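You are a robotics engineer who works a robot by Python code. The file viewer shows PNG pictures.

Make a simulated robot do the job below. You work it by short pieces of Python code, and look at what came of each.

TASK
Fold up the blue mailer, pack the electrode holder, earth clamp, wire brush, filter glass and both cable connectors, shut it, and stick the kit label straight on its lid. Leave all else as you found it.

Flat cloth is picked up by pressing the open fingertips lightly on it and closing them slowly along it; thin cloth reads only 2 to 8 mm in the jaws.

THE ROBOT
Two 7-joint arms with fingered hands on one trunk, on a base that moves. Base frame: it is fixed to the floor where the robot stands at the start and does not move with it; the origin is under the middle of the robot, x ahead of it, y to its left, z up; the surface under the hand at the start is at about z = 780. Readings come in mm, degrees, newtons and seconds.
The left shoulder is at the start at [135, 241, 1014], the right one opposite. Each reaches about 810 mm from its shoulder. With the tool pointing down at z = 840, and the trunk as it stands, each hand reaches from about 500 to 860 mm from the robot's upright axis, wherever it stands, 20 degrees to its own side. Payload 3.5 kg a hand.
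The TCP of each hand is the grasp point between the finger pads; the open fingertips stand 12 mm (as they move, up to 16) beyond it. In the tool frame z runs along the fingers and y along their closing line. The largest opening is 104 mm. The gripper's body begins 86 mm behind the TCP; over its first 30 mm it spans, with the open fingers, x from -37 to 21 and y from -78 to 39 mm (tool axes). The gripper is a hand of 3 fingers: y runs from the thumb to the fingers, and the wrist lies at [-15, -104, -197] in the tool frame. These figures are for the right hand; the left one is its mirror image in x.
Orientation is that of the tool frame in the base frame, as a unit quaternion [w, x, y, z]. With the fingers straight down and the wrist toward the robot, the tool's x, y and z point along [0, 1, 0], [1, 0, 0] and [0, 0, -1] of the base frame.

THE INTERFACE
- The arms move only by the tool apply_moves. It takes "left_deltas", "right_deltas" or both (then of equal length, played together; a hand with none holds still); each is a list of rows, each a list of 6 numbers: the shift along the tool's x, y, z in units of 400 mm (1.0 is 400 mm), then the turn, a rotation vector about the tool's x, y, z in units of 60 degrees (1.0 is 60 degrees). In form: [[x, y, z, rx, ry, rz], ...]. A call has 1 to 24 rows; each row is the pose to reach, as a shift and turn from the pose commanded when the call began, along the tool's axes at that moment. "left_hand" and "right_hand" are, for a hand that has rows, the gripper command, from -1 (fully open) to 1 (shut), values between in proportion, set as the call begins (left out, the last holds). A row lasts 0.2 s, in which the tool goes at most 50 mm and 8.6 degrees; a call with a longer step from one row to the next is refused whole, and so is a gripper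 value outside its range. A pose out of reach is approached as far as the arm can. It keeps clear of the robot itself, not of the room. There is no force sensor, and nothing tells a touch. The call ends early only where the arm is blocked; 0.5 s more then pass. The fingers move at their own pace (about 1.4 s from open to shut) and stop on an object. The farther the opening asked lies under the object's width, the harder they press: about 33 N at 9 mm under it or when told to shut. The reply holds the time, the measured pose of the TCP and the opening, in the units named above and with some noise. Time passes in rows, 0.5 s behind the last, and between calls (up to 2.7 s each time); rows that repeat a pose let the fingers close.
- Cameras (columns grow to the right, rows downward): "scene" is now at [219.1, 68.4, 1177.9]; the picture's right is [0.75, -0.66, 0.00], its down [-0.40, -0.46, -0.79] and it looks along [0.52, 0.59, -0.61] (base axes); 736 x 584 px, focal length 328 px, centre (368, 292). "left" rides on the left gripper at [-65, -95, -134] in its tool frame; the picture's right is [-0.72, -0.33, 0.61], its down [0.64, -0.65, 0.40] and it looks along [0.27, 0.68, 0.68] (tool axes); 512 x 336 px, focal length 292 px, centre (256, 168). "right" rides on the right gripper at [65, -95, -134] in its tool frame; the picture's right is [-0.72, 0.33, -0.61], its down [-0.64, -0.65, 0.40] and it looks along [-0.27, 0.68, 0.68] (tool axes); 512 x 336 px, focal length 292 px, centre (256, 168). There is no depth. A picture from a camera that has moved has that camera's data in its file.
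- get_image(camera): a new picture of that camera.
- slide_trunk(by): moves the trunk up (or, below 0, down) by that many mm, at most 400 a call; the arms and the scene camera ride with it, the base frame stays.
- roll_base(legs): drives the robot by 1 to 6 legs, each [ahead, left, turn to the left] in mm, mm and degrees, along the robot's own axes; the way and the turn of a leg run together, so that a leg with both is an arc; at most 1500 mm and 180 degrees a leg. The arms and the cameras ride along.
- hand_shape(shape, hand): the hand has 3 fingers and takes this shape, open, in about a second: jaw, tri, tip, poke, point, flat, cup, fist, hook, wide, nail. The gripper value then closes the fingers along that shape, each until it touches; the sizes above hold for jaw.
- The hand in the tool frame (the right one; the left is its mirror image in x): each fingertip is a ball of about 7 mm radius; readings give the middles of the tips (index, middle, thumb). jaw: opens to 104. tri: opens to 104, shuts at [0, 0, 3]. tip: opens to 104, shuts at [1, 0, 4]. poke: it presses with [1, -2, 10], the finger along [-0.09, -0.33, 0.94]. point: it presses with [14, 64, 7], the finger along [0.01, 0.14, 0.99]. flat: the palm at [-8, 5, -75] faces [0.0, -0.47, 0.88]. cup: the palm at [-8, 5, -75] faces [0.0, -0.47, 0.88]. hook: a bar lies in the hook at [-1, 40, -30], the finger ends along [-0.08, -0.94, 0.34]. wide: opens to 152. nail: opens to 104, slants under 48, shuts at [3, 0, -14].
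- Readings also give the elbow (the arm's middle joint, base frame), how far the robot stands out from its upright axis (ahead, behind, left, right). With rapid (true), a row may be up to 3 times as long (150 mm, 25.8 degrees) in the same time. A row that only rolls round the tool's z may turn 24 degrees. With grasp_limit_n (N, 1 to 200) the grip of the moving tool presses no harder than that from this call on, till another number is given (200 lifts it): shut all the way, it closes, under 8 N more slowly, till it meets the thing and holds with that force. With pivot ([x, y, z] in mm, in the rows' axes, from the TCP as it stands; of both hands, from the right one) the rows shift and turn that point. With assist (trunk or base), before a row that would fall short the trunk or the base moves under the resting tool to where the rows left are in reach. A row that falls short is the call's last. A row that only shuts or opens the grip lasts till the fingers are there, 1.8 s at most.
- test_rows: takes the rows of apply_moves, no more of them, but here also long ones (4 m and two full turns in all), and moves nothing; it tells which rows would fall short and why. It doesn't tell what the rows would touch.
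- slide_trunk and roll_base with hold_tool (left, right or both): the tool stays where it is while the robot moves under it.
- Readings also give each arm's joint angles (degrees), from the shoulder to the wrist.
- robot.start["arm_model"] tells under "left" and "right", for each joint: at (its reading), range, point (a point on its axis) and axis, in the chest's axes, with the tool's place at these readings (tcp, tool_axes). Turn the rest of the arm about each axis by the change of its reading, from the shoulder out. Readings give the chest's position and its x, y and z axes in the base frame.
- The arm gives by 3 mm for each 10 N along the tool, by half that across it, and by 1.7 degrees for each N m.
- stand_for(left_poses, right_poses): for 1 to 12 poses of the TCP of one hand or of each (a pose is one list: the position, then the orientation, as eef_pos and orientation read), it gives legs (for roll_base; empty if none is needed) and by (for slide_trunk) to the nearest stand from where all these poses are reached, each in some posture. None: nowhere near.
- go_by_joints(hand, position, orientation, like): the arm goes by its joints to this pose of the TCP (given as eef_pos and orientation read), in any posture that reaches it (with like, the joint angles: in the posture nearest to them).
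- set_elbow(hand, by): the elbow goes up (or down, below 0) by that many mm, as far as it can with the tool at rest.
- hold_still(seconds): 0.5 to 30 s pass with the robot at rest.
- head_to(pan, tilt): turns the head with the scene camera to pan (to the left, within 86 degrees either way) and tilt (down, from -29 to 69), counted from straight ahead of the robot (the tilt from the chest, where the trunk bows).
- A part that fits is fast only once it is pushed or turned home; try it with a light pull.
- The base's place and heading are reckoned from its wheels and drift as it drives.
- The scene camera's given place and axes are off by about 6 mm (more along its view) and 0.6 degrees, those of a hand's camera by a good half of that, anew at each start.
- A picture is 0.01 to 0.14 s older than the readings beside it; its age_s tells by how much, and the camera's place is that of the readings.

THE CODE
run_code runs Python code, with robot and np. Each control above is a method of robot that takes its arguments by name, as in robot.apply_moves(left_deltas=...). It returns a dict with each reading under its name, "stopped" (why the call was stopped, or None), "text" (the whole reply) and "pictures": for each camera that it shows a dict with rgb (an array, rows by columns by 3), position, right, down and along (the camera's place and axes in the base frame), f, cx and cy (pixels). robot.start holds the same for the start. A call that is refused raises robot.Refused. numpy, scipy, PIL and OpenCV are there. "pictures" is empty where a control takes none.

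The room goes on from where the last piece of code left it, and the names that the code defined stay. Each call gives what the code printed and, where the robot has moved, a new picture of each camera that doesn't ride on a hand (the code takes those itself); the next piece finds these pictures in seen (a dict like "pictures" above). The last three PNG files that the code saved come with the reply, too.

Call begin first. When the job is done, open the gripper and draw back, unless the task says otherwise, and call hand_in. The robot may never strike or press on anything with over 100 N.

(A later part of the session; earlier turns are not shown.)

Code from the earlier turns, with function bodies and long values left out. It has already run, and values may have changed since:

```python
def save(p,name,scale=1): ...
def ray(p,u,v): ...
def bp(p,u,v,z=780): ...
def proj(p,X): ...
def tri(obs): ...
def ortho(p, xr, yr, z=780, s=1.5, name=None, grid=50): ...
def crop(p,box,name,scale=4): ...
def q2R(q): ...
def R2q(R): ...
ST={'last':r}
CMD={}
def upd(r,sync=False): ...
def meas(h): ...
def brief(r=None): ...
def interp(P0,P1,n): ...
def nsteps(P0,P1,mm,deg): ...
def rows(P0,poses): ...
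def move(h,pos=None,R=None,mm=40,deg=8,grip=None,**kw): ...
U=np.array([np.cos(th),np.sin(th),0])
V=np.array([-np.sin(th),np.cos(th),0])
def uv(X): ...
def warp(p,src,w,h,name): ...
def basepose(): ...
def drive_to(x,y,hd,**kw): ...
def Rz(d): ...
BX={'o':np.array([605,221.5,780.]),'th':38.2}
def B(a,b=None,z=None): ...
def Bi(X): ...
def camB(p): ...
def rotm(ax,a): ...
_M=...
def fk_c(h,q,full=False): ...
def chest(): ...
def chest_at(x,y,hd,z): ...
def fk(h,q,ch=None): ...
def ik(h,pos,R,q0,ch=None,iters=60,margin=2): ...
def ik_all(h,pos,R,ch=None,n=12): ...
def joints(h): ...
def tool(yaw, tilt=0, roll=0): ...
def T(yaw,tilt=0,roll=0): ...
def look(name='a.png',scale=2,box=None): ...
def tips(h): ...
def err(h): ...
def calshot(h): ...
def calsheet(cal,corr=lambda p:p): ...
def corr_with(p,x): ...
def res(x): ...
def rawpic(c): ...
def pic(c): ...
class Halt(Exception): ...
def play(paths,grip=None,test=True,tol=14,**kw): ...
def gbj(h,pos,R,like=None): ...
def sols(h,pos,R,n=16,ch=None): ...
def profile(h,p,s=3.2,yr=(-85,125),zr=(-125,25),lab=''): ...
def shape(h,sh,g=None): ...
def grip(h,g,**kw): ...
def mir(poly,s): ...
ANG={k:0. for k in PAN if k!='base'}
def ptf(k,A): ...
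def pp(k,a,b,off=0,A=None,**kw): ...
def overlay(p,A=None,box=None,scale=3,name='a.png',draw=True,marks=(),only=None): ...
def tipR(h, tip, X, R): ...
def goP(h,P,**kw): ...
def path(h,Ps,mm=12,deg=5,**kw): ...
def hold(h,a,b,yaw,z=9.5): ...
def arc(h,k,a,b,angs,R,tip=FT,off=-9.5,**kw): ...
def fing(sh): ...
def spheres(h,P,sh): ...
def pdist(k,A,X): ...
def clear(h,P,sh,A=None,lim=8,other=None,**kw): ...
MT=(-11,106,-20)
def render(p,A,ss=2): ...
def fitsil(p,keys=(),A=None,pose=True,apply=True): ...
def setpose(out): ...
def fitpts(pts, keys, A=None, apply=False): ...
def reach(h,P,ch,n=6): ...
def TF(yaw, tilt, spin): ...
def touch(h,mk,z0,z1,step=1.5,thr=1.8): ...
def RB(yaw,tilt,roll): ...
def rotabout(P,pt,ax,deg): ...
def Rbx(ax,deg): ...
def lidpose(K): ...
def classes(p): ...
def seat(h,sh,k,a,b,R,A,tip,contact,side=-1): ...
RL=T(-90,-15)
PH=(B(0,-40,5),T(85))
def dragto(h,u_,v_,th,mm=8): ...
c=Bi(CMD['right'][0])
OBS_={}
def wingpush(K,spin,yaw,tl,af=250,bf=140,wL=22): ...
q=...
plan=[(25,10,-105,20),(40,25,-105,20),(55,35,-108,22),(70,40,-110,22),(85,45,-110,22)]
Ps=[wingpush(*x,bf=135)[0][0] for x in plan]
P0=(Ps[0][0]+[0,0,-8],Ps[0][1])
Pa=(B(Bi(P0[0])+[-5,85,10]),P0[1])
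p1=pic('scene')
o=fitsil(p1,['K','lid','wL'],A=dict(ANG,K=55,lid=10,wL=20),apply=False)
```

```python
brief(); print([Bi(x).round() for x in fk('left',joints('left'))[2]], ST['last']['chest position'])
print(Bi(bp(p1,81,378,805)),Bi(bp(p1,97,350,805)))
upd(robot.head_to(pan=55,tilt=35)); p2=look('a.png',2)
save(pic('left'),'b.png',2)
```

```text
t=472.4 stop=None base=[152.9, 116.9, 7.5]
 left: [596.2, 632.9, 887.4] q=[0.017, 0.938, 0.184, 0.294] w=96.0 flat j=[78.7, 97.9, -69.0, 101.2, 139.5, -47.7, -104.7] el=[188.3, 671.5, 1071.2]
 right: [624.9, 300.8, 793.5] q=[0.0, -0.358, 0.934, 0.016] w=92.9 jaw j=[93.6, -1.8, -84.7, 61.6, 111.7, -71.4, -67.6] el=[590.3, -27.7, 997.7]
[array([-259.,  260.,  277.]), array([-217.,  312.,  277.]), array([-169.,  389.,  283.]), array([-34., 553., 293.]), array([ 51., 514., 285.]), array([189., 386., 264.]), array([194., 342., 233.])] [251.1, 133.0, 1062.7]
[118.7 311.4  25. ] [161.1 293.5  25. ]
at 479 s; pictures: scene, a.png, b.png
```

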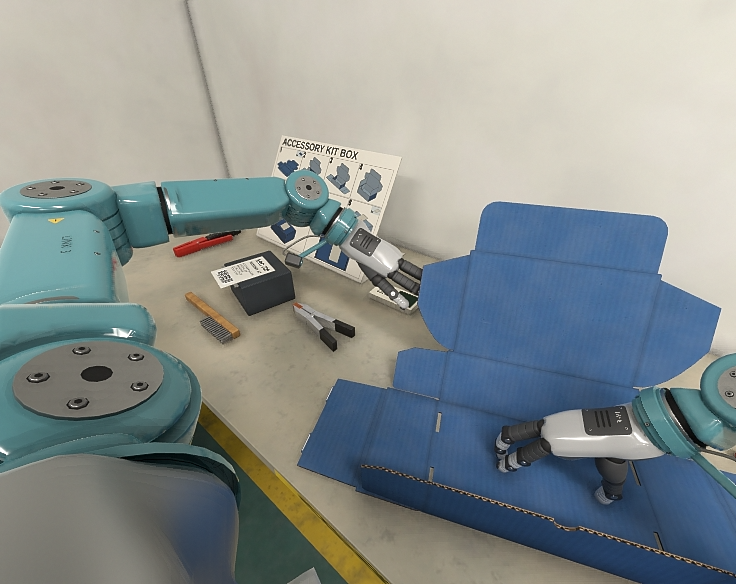

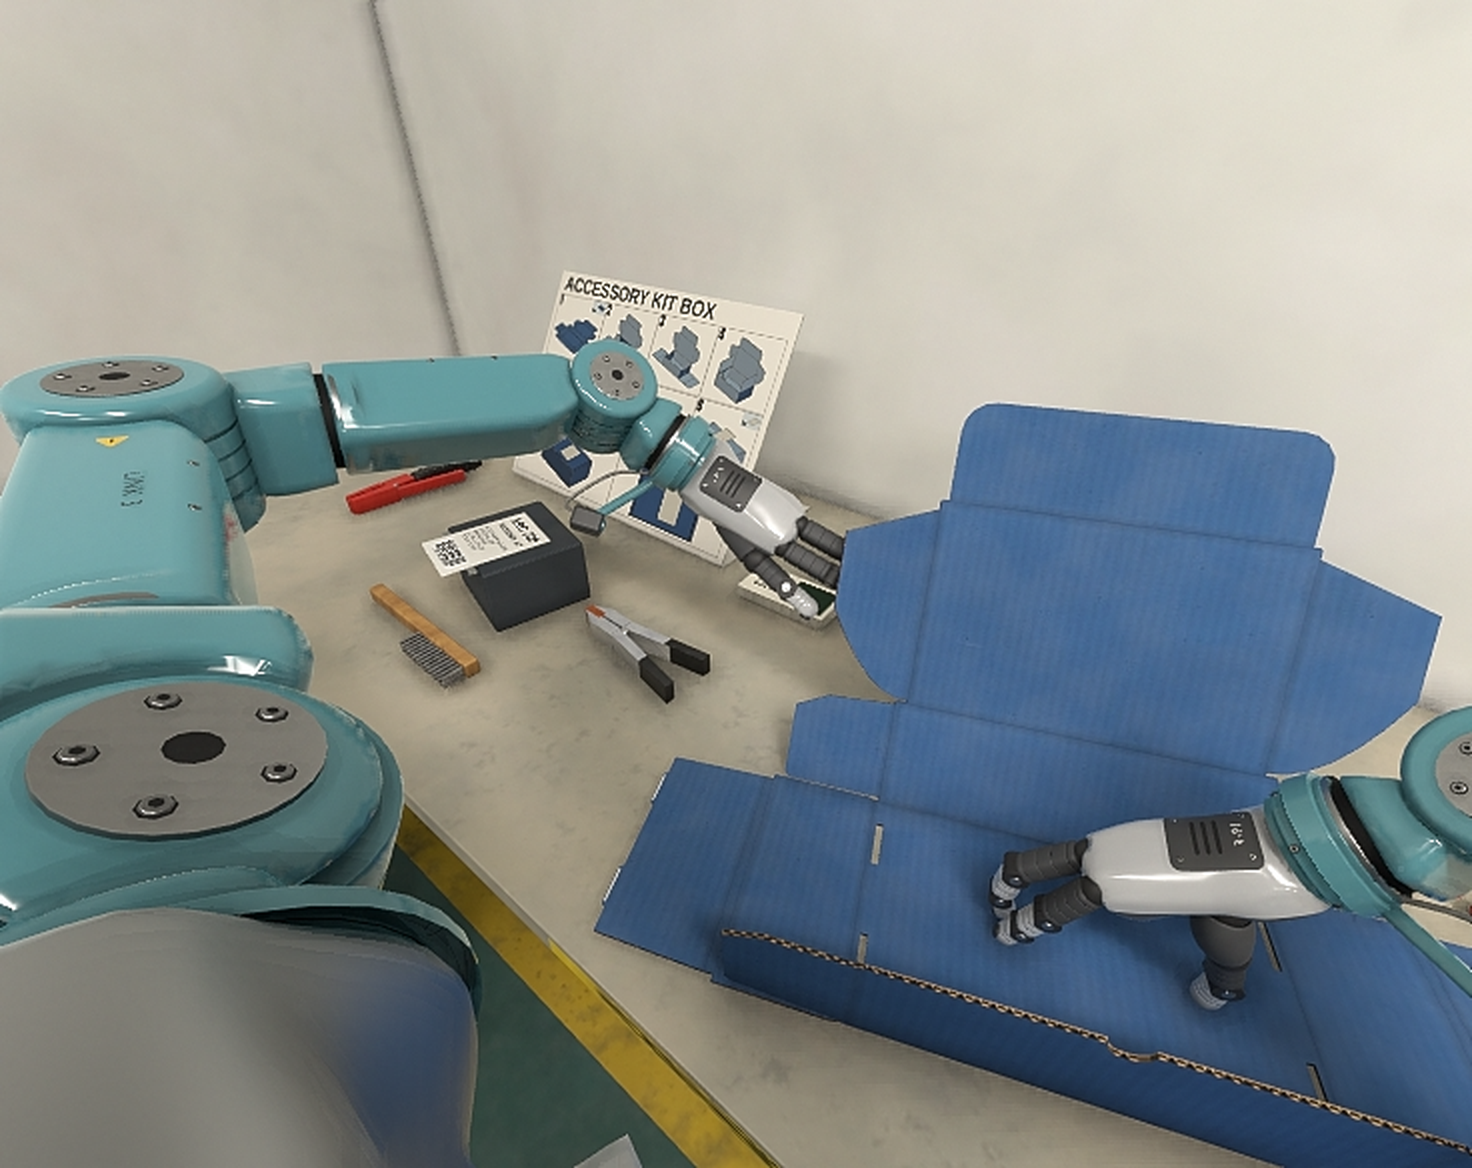

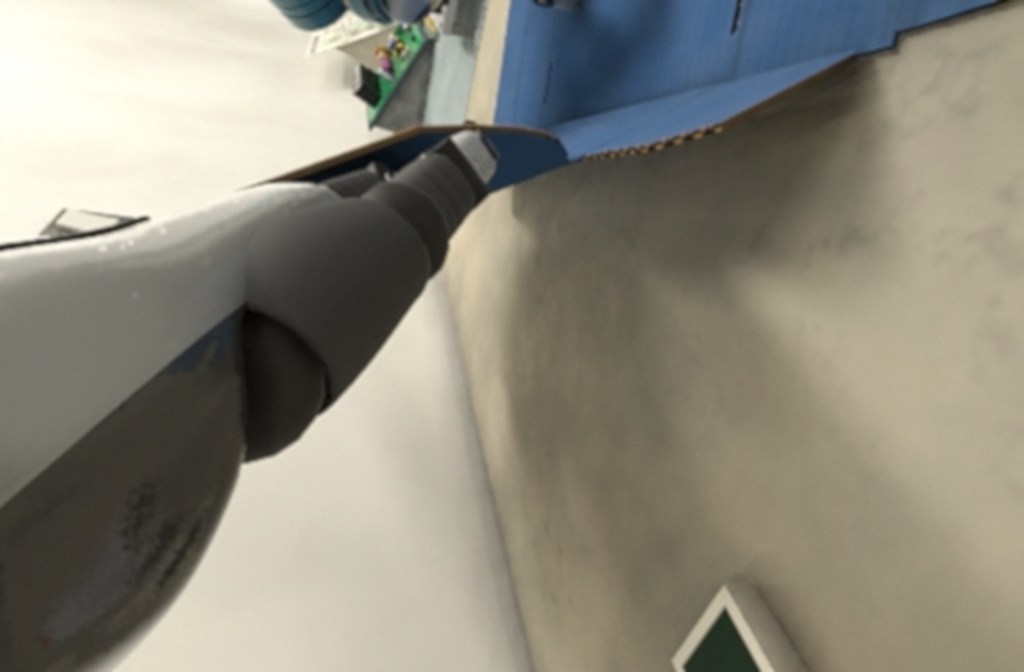

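```python
upd(robot.head_to(pan=15,tilt=40))
path('left',Ps[3:],mm=10,deg=4); print(err('left'),err('right'))
p1=pic('scene'); o=fitsil(p1,['K','lid','wL'],A=dict(ANG,K=85,lid=8,wL=30),apply=False); overlay(p1,dict(ANG,**o),scale=2,name='b.png')
path('left',[Ps[3],Ps[2],Ps[1]],mm=12,deg=4)
p1=pic('scene'); o=fitsil(p1,['K','lid','wL'],A=dict(ANG,K=55,lid=0,wL=20)); overlay(p1,scale=2)
```

```text
(array([ 1. ,  0.7, -0.4]), array([-0.1,  0.1,  0.4])) (array([0.9, 0.5, 8.1]), array([ 1.1, -0.7,  0.2]))
{'da': 0.0, 'db': 1.0, 'th': 0.0, 'K': 85.0, 'lid': 6.5, 'wL': 33.0} 1607
{'da': 0.0, 'db': 0.0, 'th': -0.1, 'K': 48.2, 'lid': 4.1, 'wL': 11.0} 1435
at 492 s; pictures: scene, b.png, a.png
```

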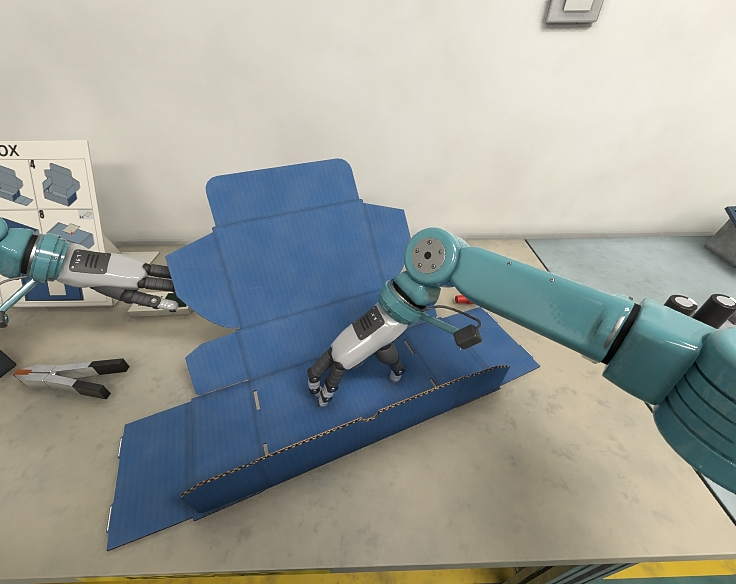

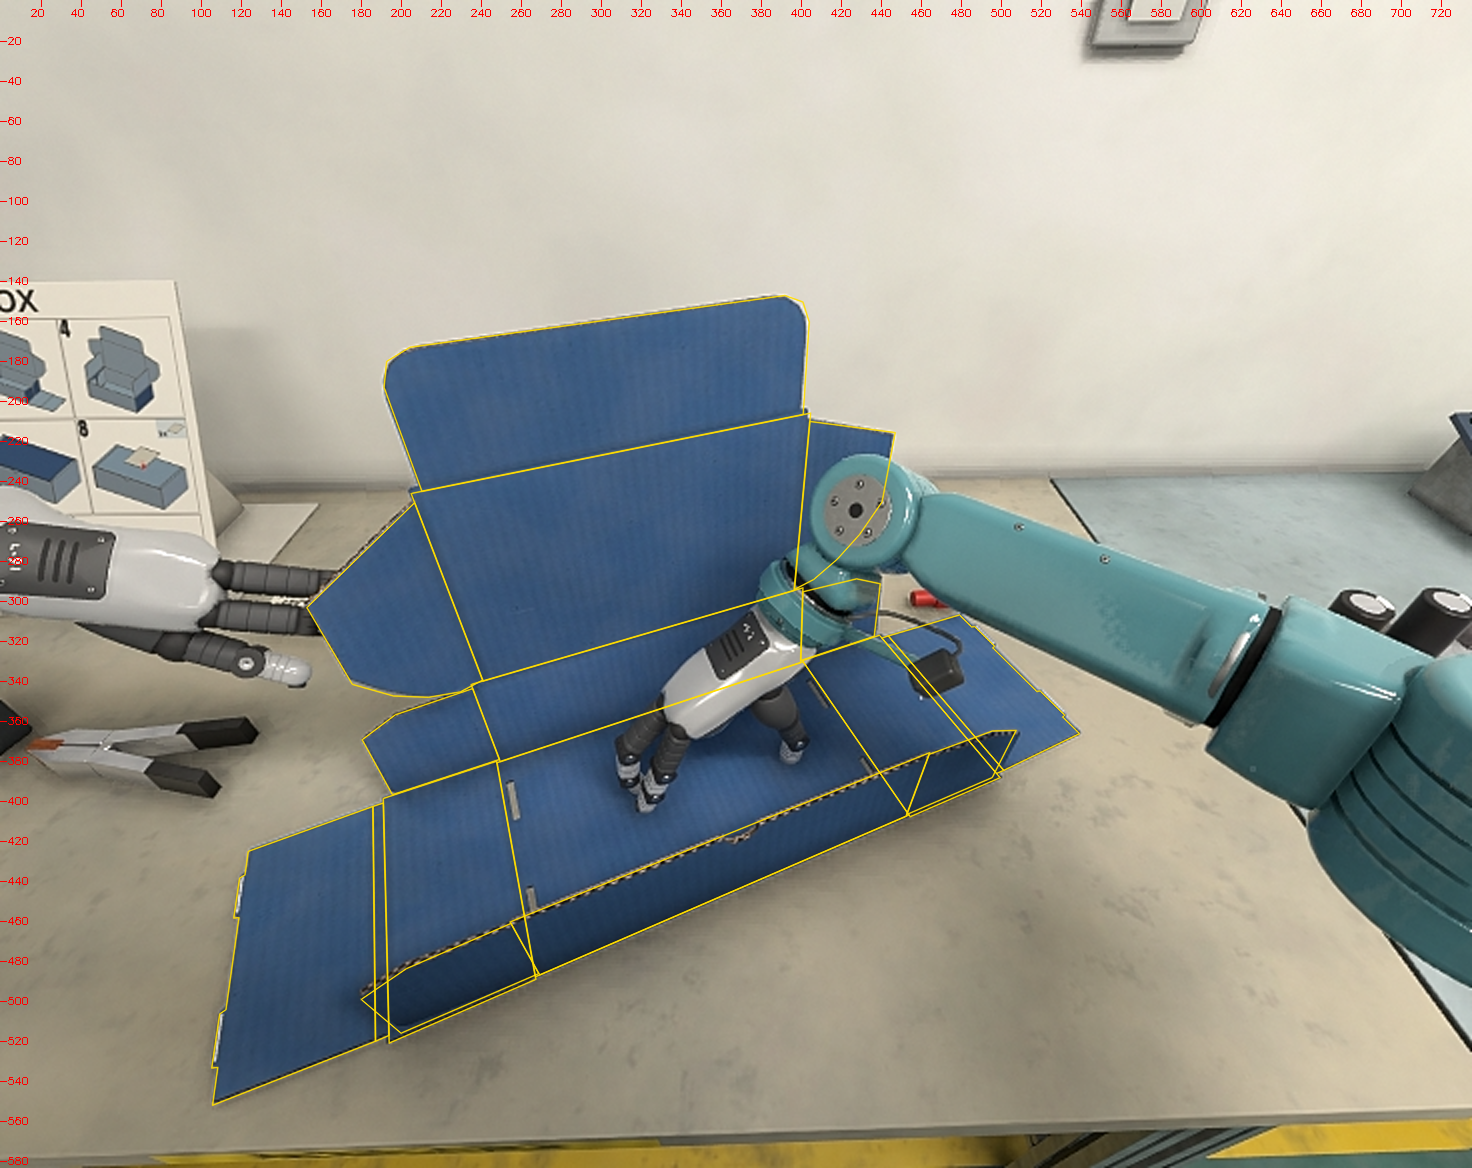

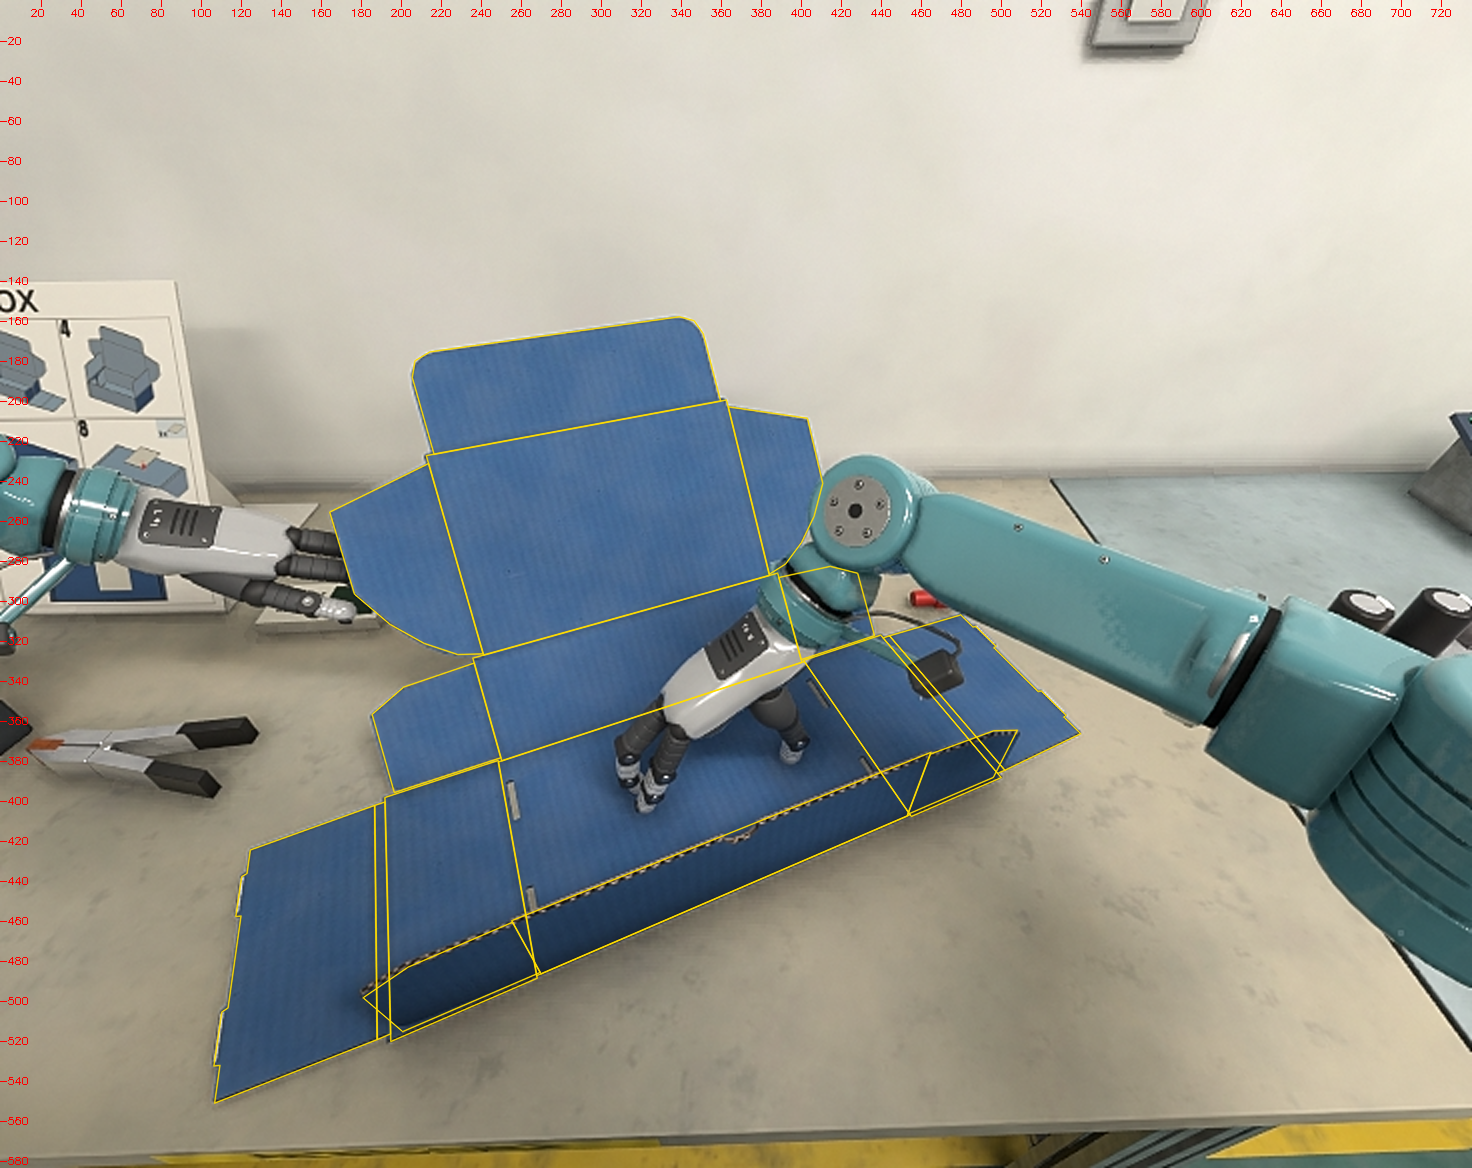

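```python
A=dict(ANG,K=128,lid=8,wL=10)
for a in(-20,0):
  for b_ in(-70,-100):
    for yaw in(85,100):
      for tl in(-15,-5):
        P=tipR('right',MT,(a,b_,10),T(yaw,tl)); q,e=ik('right',*P,joints('right')); print(a,b_,yaw,tl,clear('right',P,'flat',A,lim=22),q.round(),round(e))
def backpush(K,yaw,tl,sp,af=215,bf=40):
    A=dict(ANG,K=K,lid=np.clip(0.2*(K-50),0,6)); return seat('left','flat','lid',af,bf,TF(yaw,tl,sp),A,MT,['K','lid']),A
q=joints('left')
for x in [(50,-115,20,-90),(50,-115,20,-60),(70,-112,20,-70),(90,-108,15,-70),(110,-105,10,-70),(128,-105,5,-60)]:
    o,A=backpush(*x); q,e=ik('left',*o[0],q); print(x,o[1:],q.round(),round(e,1))
```

```text
-20 -70 85 -15 base:midT:-0 F:thT:0 lid:palm:6 eFR:thM:4 wR:palm:-20 table:midT:3 [102.  12. -91.  66. 108. -79. -72.] 0
-20 -70 85 -5 base:midT:-0 F:thT:-1 eFR:thM:2 wR:palm:-13 table:midT:3 [ 96.  13. -87.  60. 113. -79. -80.] 0
-20 -70 100 -15 base:midT:-0 F:thT:11 lid:palm:-2 eFR:thT:15 wR:palm:-17 table:midT:3 [101.   1. -90.  47. 109. -88. -94.] 0
-20 -70 100 -5 base:midT:-0 F:thT:12 lid:palm:13 eFR:thT:13 wR:palm:-18 table:midT:3 [  97.   -4.  -87.   29.  114.  -93. -106.] 0
-20 -100 85 -15 base:midT:-0 F:thT:2 eFR:thT:0 wR:palm:-18 table:midT:3 [101.  12. -91.  62. 108. -81. -77.] 0
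-20 -100 85 -5 base:midT:-0 F:thT:5 eFR:thT:-1 wR:palm:3 SR:idxM:19 table:midT:3 [ 96.  13. -86.  54. 114. -82. -85.] 0
-20 -100 100 -15 base:midT:-0 F:thT:18 eFR:thT:11 wR:palm:-17 SR:idxT:18 table:midT:3 [101.   0. -90.  40. 109. -90. -99.] 0
-20 -100 100 -5 base:midT:-0 eFR:thT:12 wR:palm:-4 SR:idxT:15 table:midT:3 [  98.  -10.  -88.   11.  113.  -98. -117.] 3
0 -70 85 -15 base:midT:-0 F:thT:20 lid:palm:-1 wR:thB:-17 table:midT:3 [101.   7. -91.  58. 108. -80. -75.] 0
0 -70 85 -5 base:midT:-0 F:thT:19 lid:palm:15 eFR:thT:22 wR:palm:-18 table:midT:3 [ 96.   7. -87.  51. 113. -81. -84.] 0
0 -70 100 -15 base:midT:-0 K:midP:12 lid:midP:-7 eKR:midP:18 wR:thB:-15 table:midT:3 [ 101.   -8.  -90.   31.  109.  -90. -101.] 0
0 -70 100 -5 base:midT:-0 K:midP:8 lid:midP:5 eKR:palm:11 wR:palm:-16 table:midT:3 [  98.   -8.  -88.   24.  115.  -93. -108.] 11
0 -100 85 -15 base:midT:-0 F:thT:21 lid:midP:21 eFR:thT:20 wR:palm:-17 table:midT:3 [101.   7. -90.  52. 109. -83. -81.] 0
0 -100 85 -5 base:midT:-0 F:thT:22 eFR:thT:19 wR:palm:-3 SR:idxM:19 table:midT:3 [ 97.   7. -86.  44. 114. -84. -90.] 0
0 -100 100 -15 base:midT:-0 K:midP:15 lid:midP:15 eKR:midP:15 wR:palm:-14 SR:idxT:18 table:midT:3 [ 101.  -14.  -90.   11.  109.  -95. -113.] 0
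0 -100 100 -5 base:midT:-0 K:midP:20 eKR:midP:13 wR:palm:-2 SR:idxT:15 table:midT:3 [  99.   -3.  -89.   28.  116.  -92. -108.] 18
(50, -115, 20, -90) ('thT', 'lid', array([273.,  83.]), 'wL', 12) [  85.   46.  -81.   28.  162. -113.  -18.] 18.2
(50, -115, 20, -60) ('thT', 'lid', array([254.,  95.]), 'wL', 10) [  91.   40.  -97.   16.  162. -113.  -53.] 11.1
(70, -112, 20, -70) ('thT', 'lid', array([269.,  91.]), 'wL', 11) [ 91.  63. -88.  62. 162. -94. -29.] 0.0
(90, -108, 15, -70) ('idxT', 'lid', array([239.,  47.]), 'wL', 16) [ 94.  76. -88.  91. 158. -77. -18.] 0.0
(110, -105, 10, -70) ('midT', 'lid', array([215.,  40.]), 'wL', 31) [ 96.  84. -89. 110. 152. -65.  -8.] 0.1
(128, -105, 5, -60) ('midT', 'lid', array([215.,  40.]), 'wL', 43) [ 97.  86. -89. 120. 141. -60.  -4.] 0.1
at 492 s; pictures: none, as the robot has not moved
```

```python
out=[]
for yaw in(-100,-108,-115):
  for tl in (10,20):
    for sp in(-60,-40,-20):
      for bf in(50,70):
        for af in (190,220):
          os_=[backpush(K,yaw,tl,sp,af,bf)[0] for K in(50,75,100,128)]
          q=joints('left');es=[];mg=[]
          if min(o[5] for o in os_)<3 or max(o[3][1] for o in os_)>122: continue
          for o in os_:
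              q,e=ik('left',*o[0],q); es.append(e); mg.append(np.min(np.minimum(q-_M['left']['rng'][:,0],_M['left']['rng'][:,1]-q)))
          if max(es)<1: out.append((round(min(mg)),yaw,tl,sp,bf,af,[(o[1],o[3].tolist(),o[5]) for o in os_]))
for x in sorted(out,key=lambda x:-x[0])[:10]: print(x)
```

```text
(28, -115, 10, -20, 50, 190, [('thT', [202.0, 113.0], 3), ('thT', [220.0, 113.0], 4), ('thT', [230.0, 113.0], 4), ('idxT', [209.0, 66.0], 14)])
(25, -108, 10, -40, 50, 190, [('thT', [213.0, 103.0], 5), ('thT', [234.0, 103.0], 7), ('idxT', [211.0, 60.0], 8), ('midT', [190.0, 50.0], 23)])
(25, -108, 10, -20, 50, 190, [('thT', [197.0, 110.0], 4), ('thT', [219.0, 110.0], 5), ('thT', [232.0, 110.0], 6), ('idxT', [210.0, 64.0], 12)])
(22, -115, 10, -20, 50, 220, [('thT', [232.0, 113.0], 3), ('thT', [250.0, 113.0], 4), ('thT', [260.0, 113.0], 4), ('idxT', [239.0, 66.0], 14)])
(21, -100, 10, -40, 50, 190, [('thT', [208.0, 99.0], 3), ('thT', [233.0, 99.0], 6), ('thT', [246.0, 99.0], 6), ('midT', [190.0, 50.0], 17)])
(21, -108, 10, -40, 50, 220, [('thT', [243.0, 103.0], 5), ('thT', [264.0, 103.0], 7), ('idxT', [241.0, 60.0], 8), ('midT', [220.0, 50.0], 23)])
(21, -108, 20, -20, 50, 220, [('thT', [221.0, 115.0], 3), ('thT', [240.0, 115.0], 3), ('thT', [253.0, 115.0], 3), ('idxT', [239.0, 65.0], 5)])
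(19, -108, 10, -20, 50, 220, [('thT', [227.0, 110.0], 4), ('thT', [249.0, 110.0], 5), ('thT', [262.0, 110.0], 6), ('idxT', [240.0, 64.0], 12)])
(19, -108, 20, -20, 50, 190, [('thT', [191.0, 115.0], 3), ('thT', [210.0, 115.0], 3), ('thT', [223.0, 115.0], 3), ('idxT', [209.0, 65.0], 5)])
(18, -108, 10, -60, 50, 190, [('thT', [228.0, 95.0], 6), ('thT', [247.0, 95.0], 8), ('idxT', [214.0, 57.0], 16), ('midT', [190.0, 50.0], 39)])
at 492 s; pictures: none, as the robot has not moved
```

```python
bk=lambda K: backpush(K,-108,10,-40,190,50)[0][0]
ANG.update(K=50,lid=1,wL=13)
P1=bk(41)
print([clear('left',P,'flat',lim=4) for P in interp(CMD['left'],P1,6)])
path('left',[P1,bk(49)],mm=12,deg=6)
c=Bi(CMD['right'][0]); move('right',B(c[0],c[1],25),mm=6)
p1=pic('scene'); fitsil(p1,['K','lid','wL'],apply=False)
path('right',[(B(-5,-60,120),T(85)),(B(-10,-220,140),T(88))],mm=25)
shape('right','flat',-1)
p1=pic('scene'); fitsil(p1,['K','lid','wL']); overlay(p1,scale=2)
```

```text
['', '', '', '', '', '']
{'da': 0.0, 'db': -0.2, 'th': 0.0, 'K': 50.4, 'lid': 0.6, 'wL': 9.6} 1485
{'da': 0.0, 'db': 0.2, 'th': 0.1, 'K': 49.6, 'lid': 2.1, 'wL': 7.4} 142
at 503 s; pictures: scene, a.png
```

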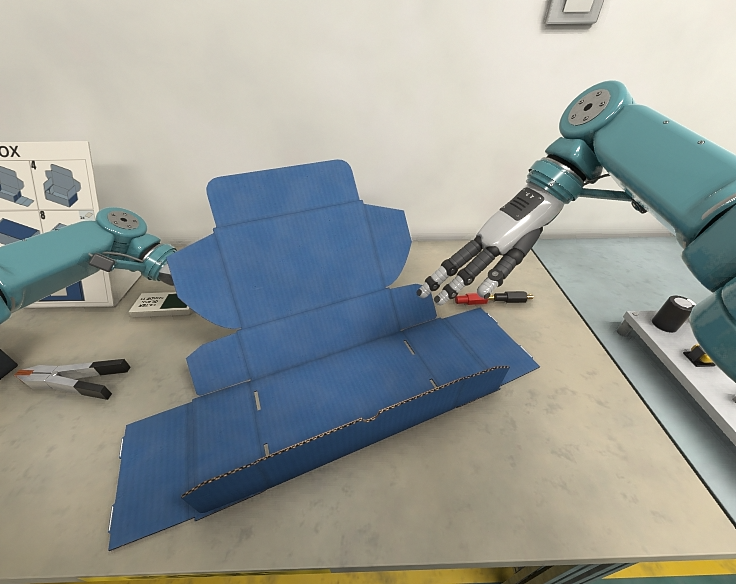

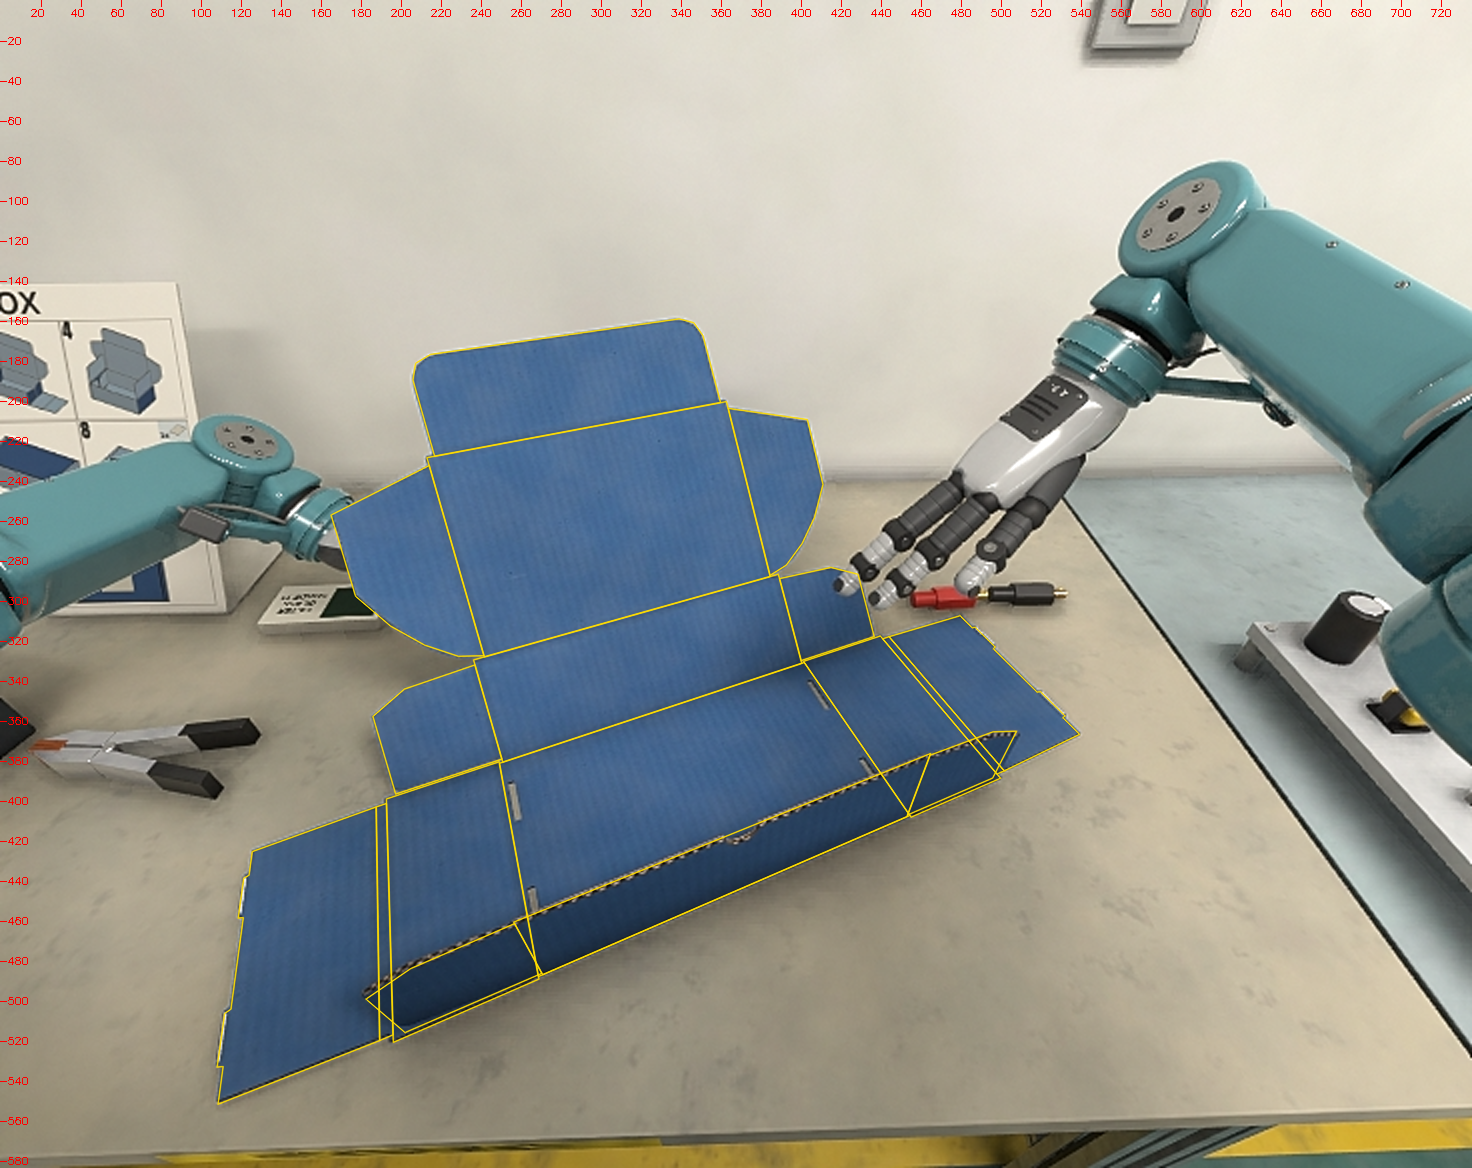

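```python
RH=T(88,0)
path('right',[tipR('right',MT,(-12,-108,60),RH),tipR('right',MT,(-12,-108,18),RH)],mm=20); goP('right',tipR('right',MT,(-12,-108,0),RH),mm=4); print(err('right'),tips('right'),ST['last']['right_fingertips'],ST['last']['right_elbow'])
for K in (62,75,90,105):
    path('left',[bk(K)],mm=10); p1=pic('scene'); o=fitsil(p1,['K','lid'],A=dict(ANG,K=K,lid=5),apply=False); print(K,err('left'))
    if abs(o['da'])>6 or abs(o['th'])>2.5: break
overlay(p1,dict(ANG,**o),scale=2)
```

```text
(array([-1. ,  0.3,  2.4]), array([ 1.7, -0.2, -0. ])) [[ -35.8 -118.     7.8]
 [ -13.3 -104.9    7.7]
 [ -66.7 -156.2   32.2]] [[11.4, 95.6, -22.7], [-10.6, 109.5, -22.1], [40.9, 57.1, -48.3]] [599.8, -51.8, 995.3]
{'da': 0.0, 'db': 0.2, 'th': 0.0, 'K': 62.0, 'lid': -0.2} 996
62 (array([ 3.2, -1.9, -0.3]), array([-0.1,  0.1, -0.2]))
{'da': -1.2, 'db': 0.8, 'th': 0.3, 'K': 76.1, 'lid': 2.4} 950
75 (array([ 1.8,  0.7, -0.8]), array([ 0. ,  0.1, -0.1]))
{'da': -4.2, 'db': 2.0, 'th': 1.5, 'K': 90.0, 'lid': 2.8} 1081
90 (array([ 1.4,  0.3, -1.8]), array([-0.1,  0.2, -0. ]))
{'da': -5.0, 'db': 1.8, 'th': 1.8, 'K': 106.5, 'lid': -1.8} 1645
105 (array([1.7, 1.6, 0.3]), array([ 0. ,  0.3, -0. ]))
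at 513 s; pictures: scene, a.png
```

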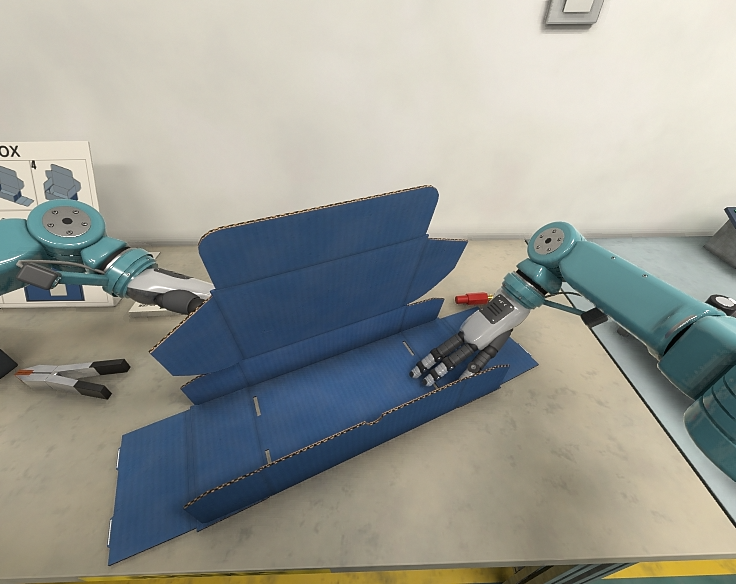

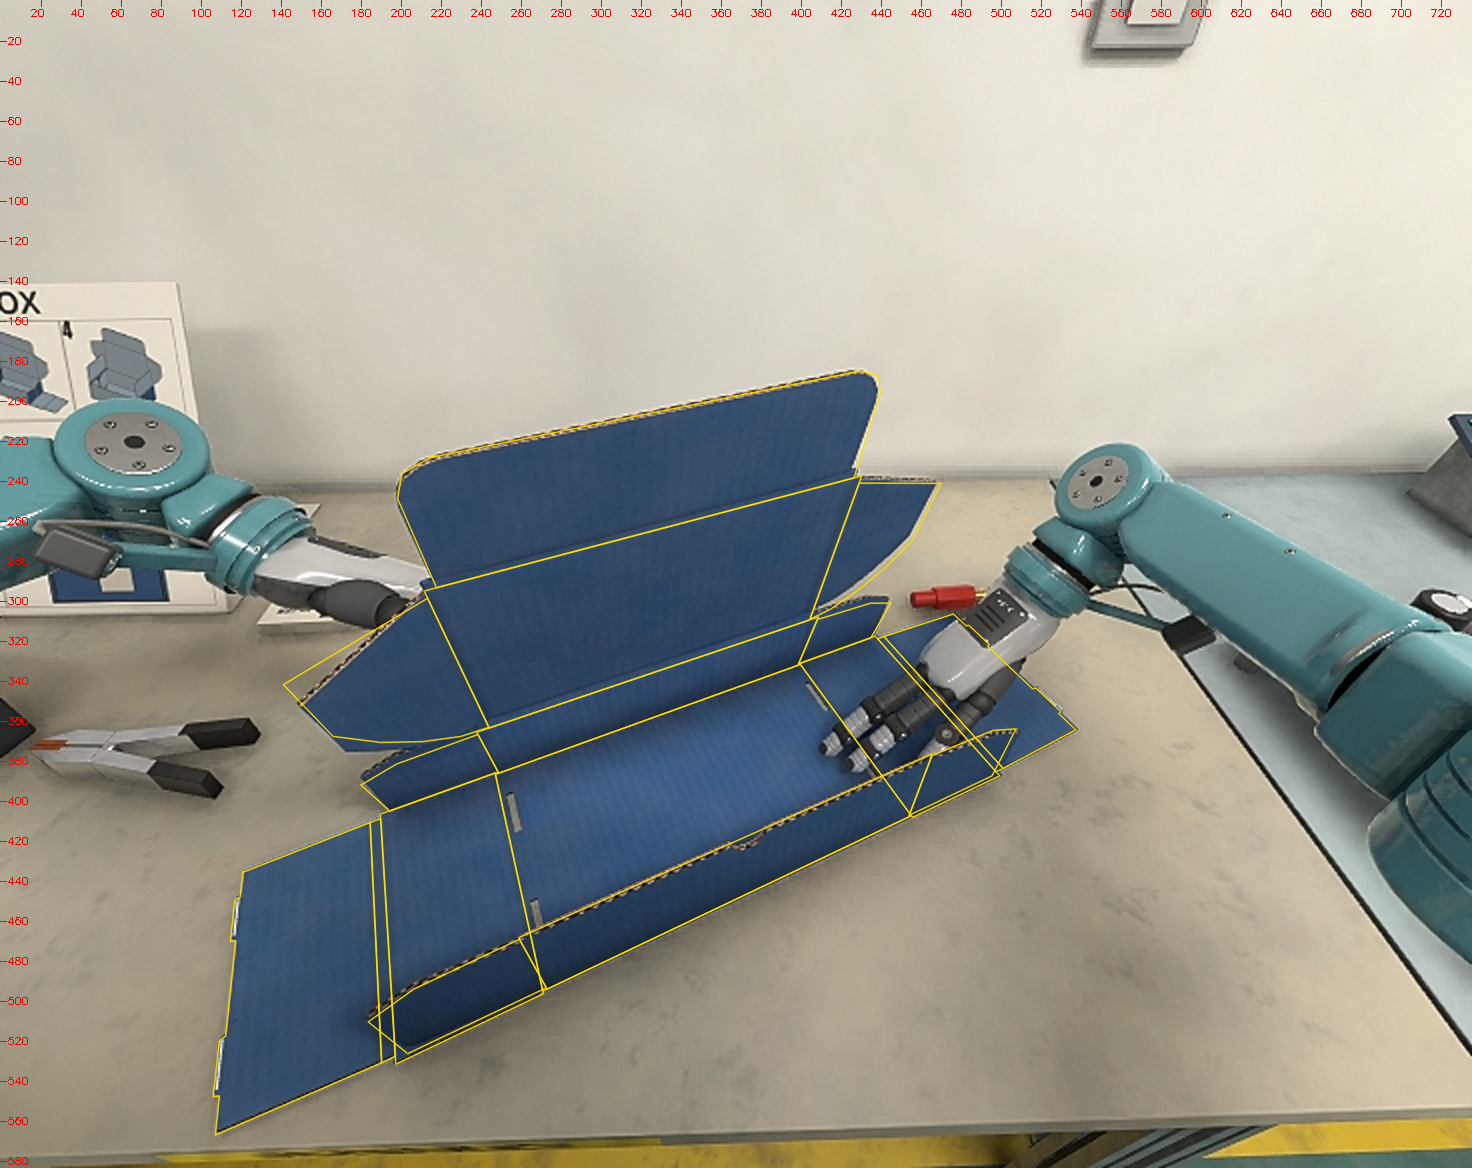

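```python
setpose({k:o[k] for k in('da','db','th')})
for K in (112,120,127):
    path('left',[bk(K)],mm=10); p1=pic('scene'); o=fitsil(p1,['K','lid','wL'],A=dict(ANG,K=K-3,lid=8,wL=15),apply=False); print(K,err('left'))
    if abs(o['da'])>8 or abs(o['th'])>3.5: break
overlay(p1,dict(ANG,**o),scale=2,name='b.png')
setpose({k:o[k] for k in('da','db','th')})
path('left',[bk(K) for K in(115,100,85,72)],mm=12)
p1=pic('scene'); o=fitsil(p1,['K','lid','wL'],A=dict(ANG,K=85,lid=3,wL=12)); overlay(p1,scale=2)
```

```text
{'da': -0.2, 'db': -0.5, 'th': -0.2, 'K': 109.0, 'lid': 6.5, 'wL': 22.1} 622
112 (array([0.6, 1. , 0.4]), array([-0.3,  0.1,  0.1]))
{'da': 0.0, 'db': -1.0, 'th': -0.2, 'K': 116.6, 'lid': 7.2, 'wL': 21.4} 720
120 (array([ 1.1,  0. , -2.2]), array([-0.2,  0.1,  0.2]))
{'da': 0.0, 'db': -0.5, 'th': 0.0, 'K': 125.1, 'lid': 5.4, 'wL': 15.0} 760
127 (array([ 1.2,  1.4, -0.3]), array([-0.5, -0. ,  0.4]))
{'da': -0.5, 'db': 0.2, 'th': -0.2, 'K': 79.8, 'lid': 5.2, 'wL': 24.8} 841
at 519 s; pictures: scene, b.png, a.png
```

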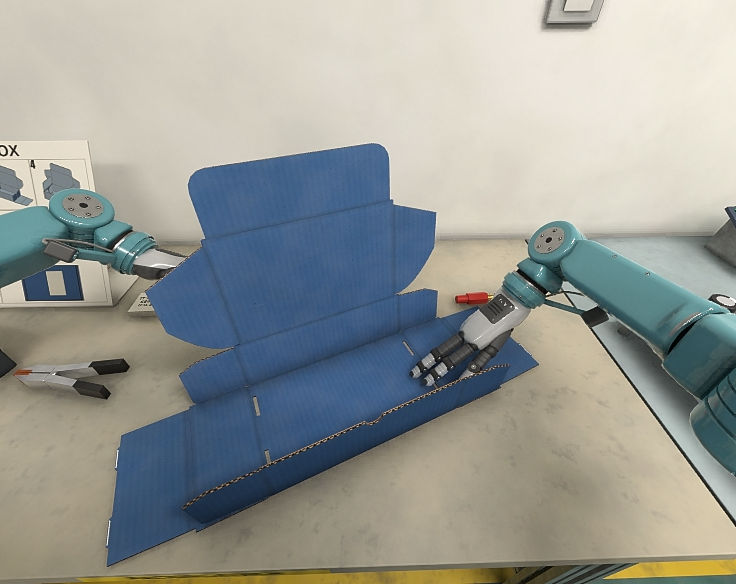

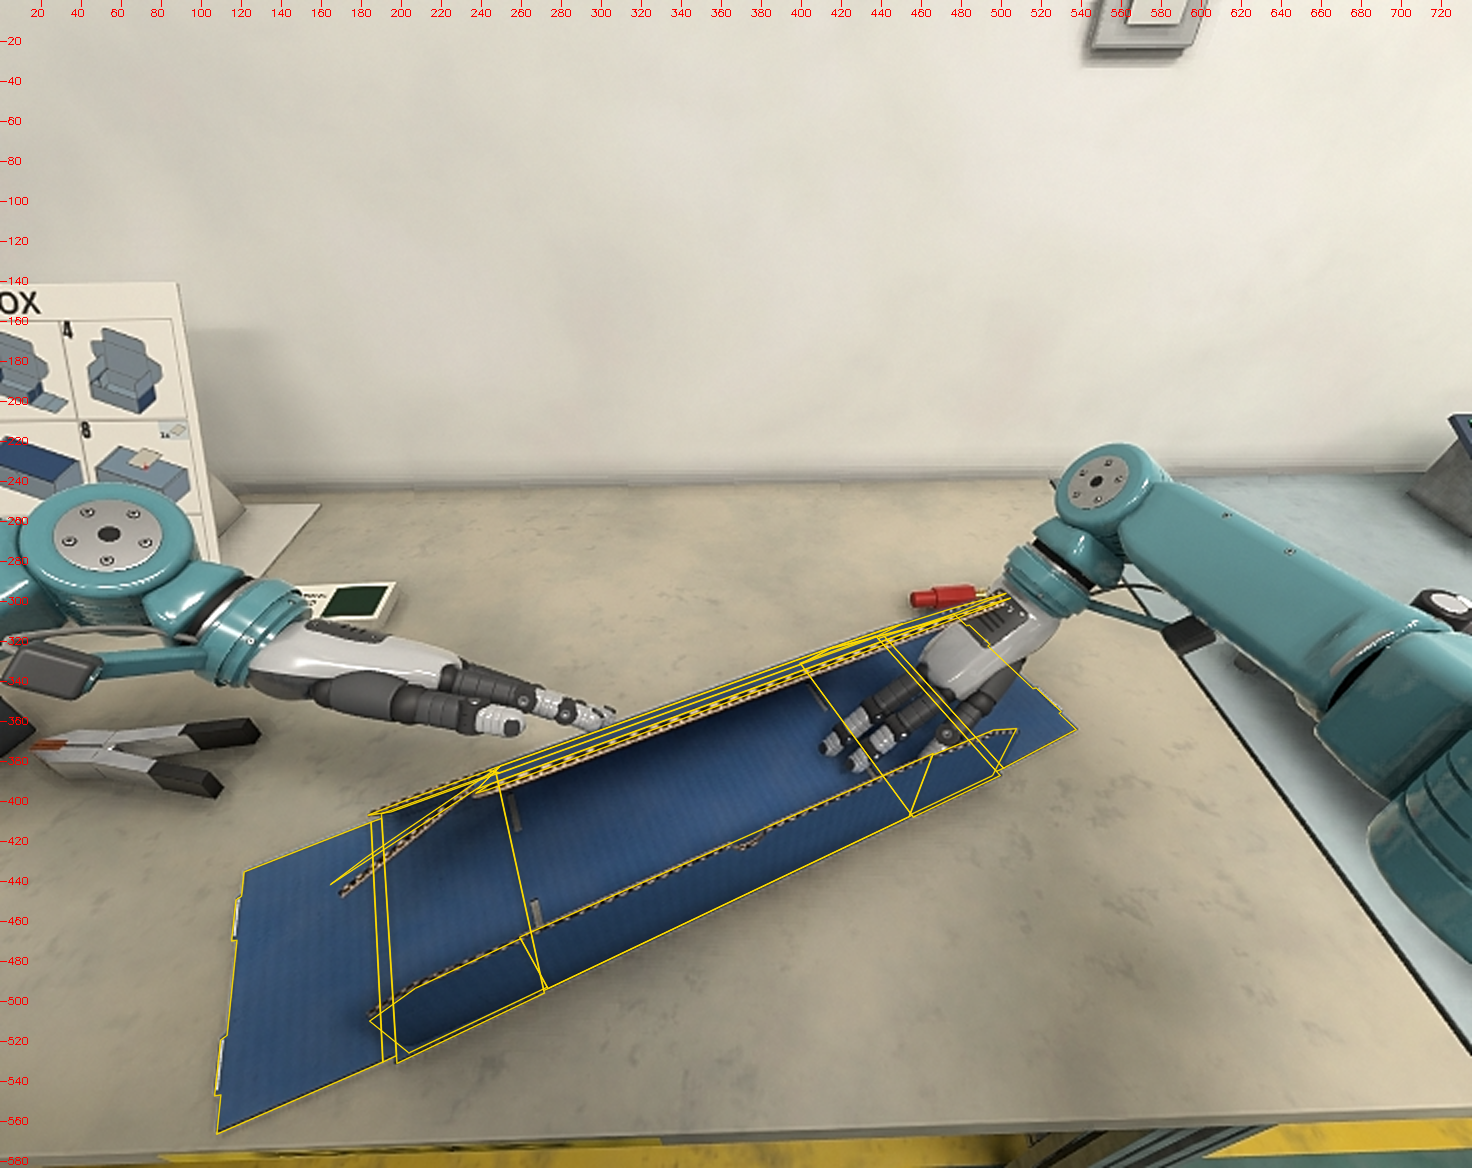

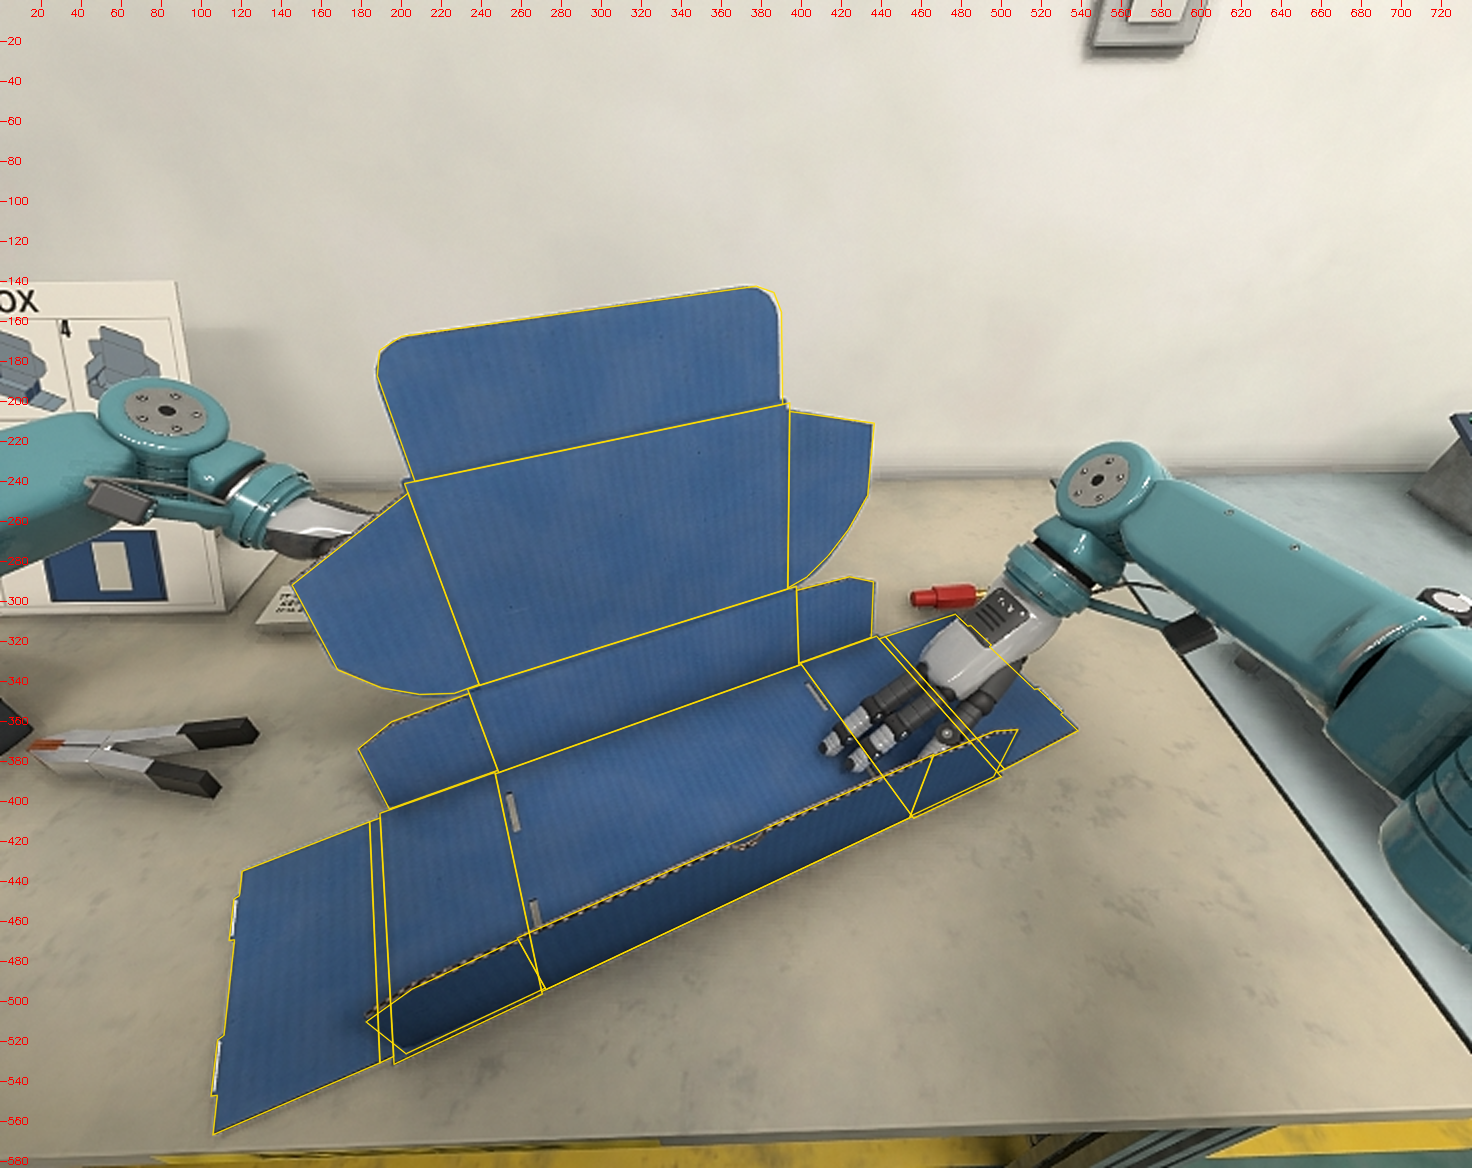

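```python
print(clear('right',meas('right'),'flat',K=135,lid=6,lim=15))
path('left',[bk(K) for K in(85,100,115,127,133,138)],mm=10)
p1=pic('scene'); o=fitsil(p1,['K','lid','wL'],A=dict(ANG,K=134,lid=7,wL=20),apply=False); overlay(p1,dict(ANG,**o),scale=2,name='b.png')
setpose({k:o[k] for k in('da','db','th')})
path('left',[bk(K) for K in(125,110,95,85,72)],mm=10)
p1=pic('scene'); o=fitsil(p1,['K','lid','wL','wR'],A=dict(ANG,K=87,lid=4,wL=22)); overlay(p1,scale=2)
```

```text
base:midT:-2 eFR:thT:8 wR:palm:8 SR:idxM:11 table:midT:2
{'da': 0.0, 'db': -1.0, 'th': 0.0, 'K': 131.0, 'lid': 1.0, 'wL': 20.0} 329
{'da': 0.5, 'db': 0.8, 'th': 0.1, 'K': 108.0, 'lid': -14.8, 'wL': 4.8, 'wR': -10.1} 1710
at 527 s; pictures: scene, b.png, a.png
```

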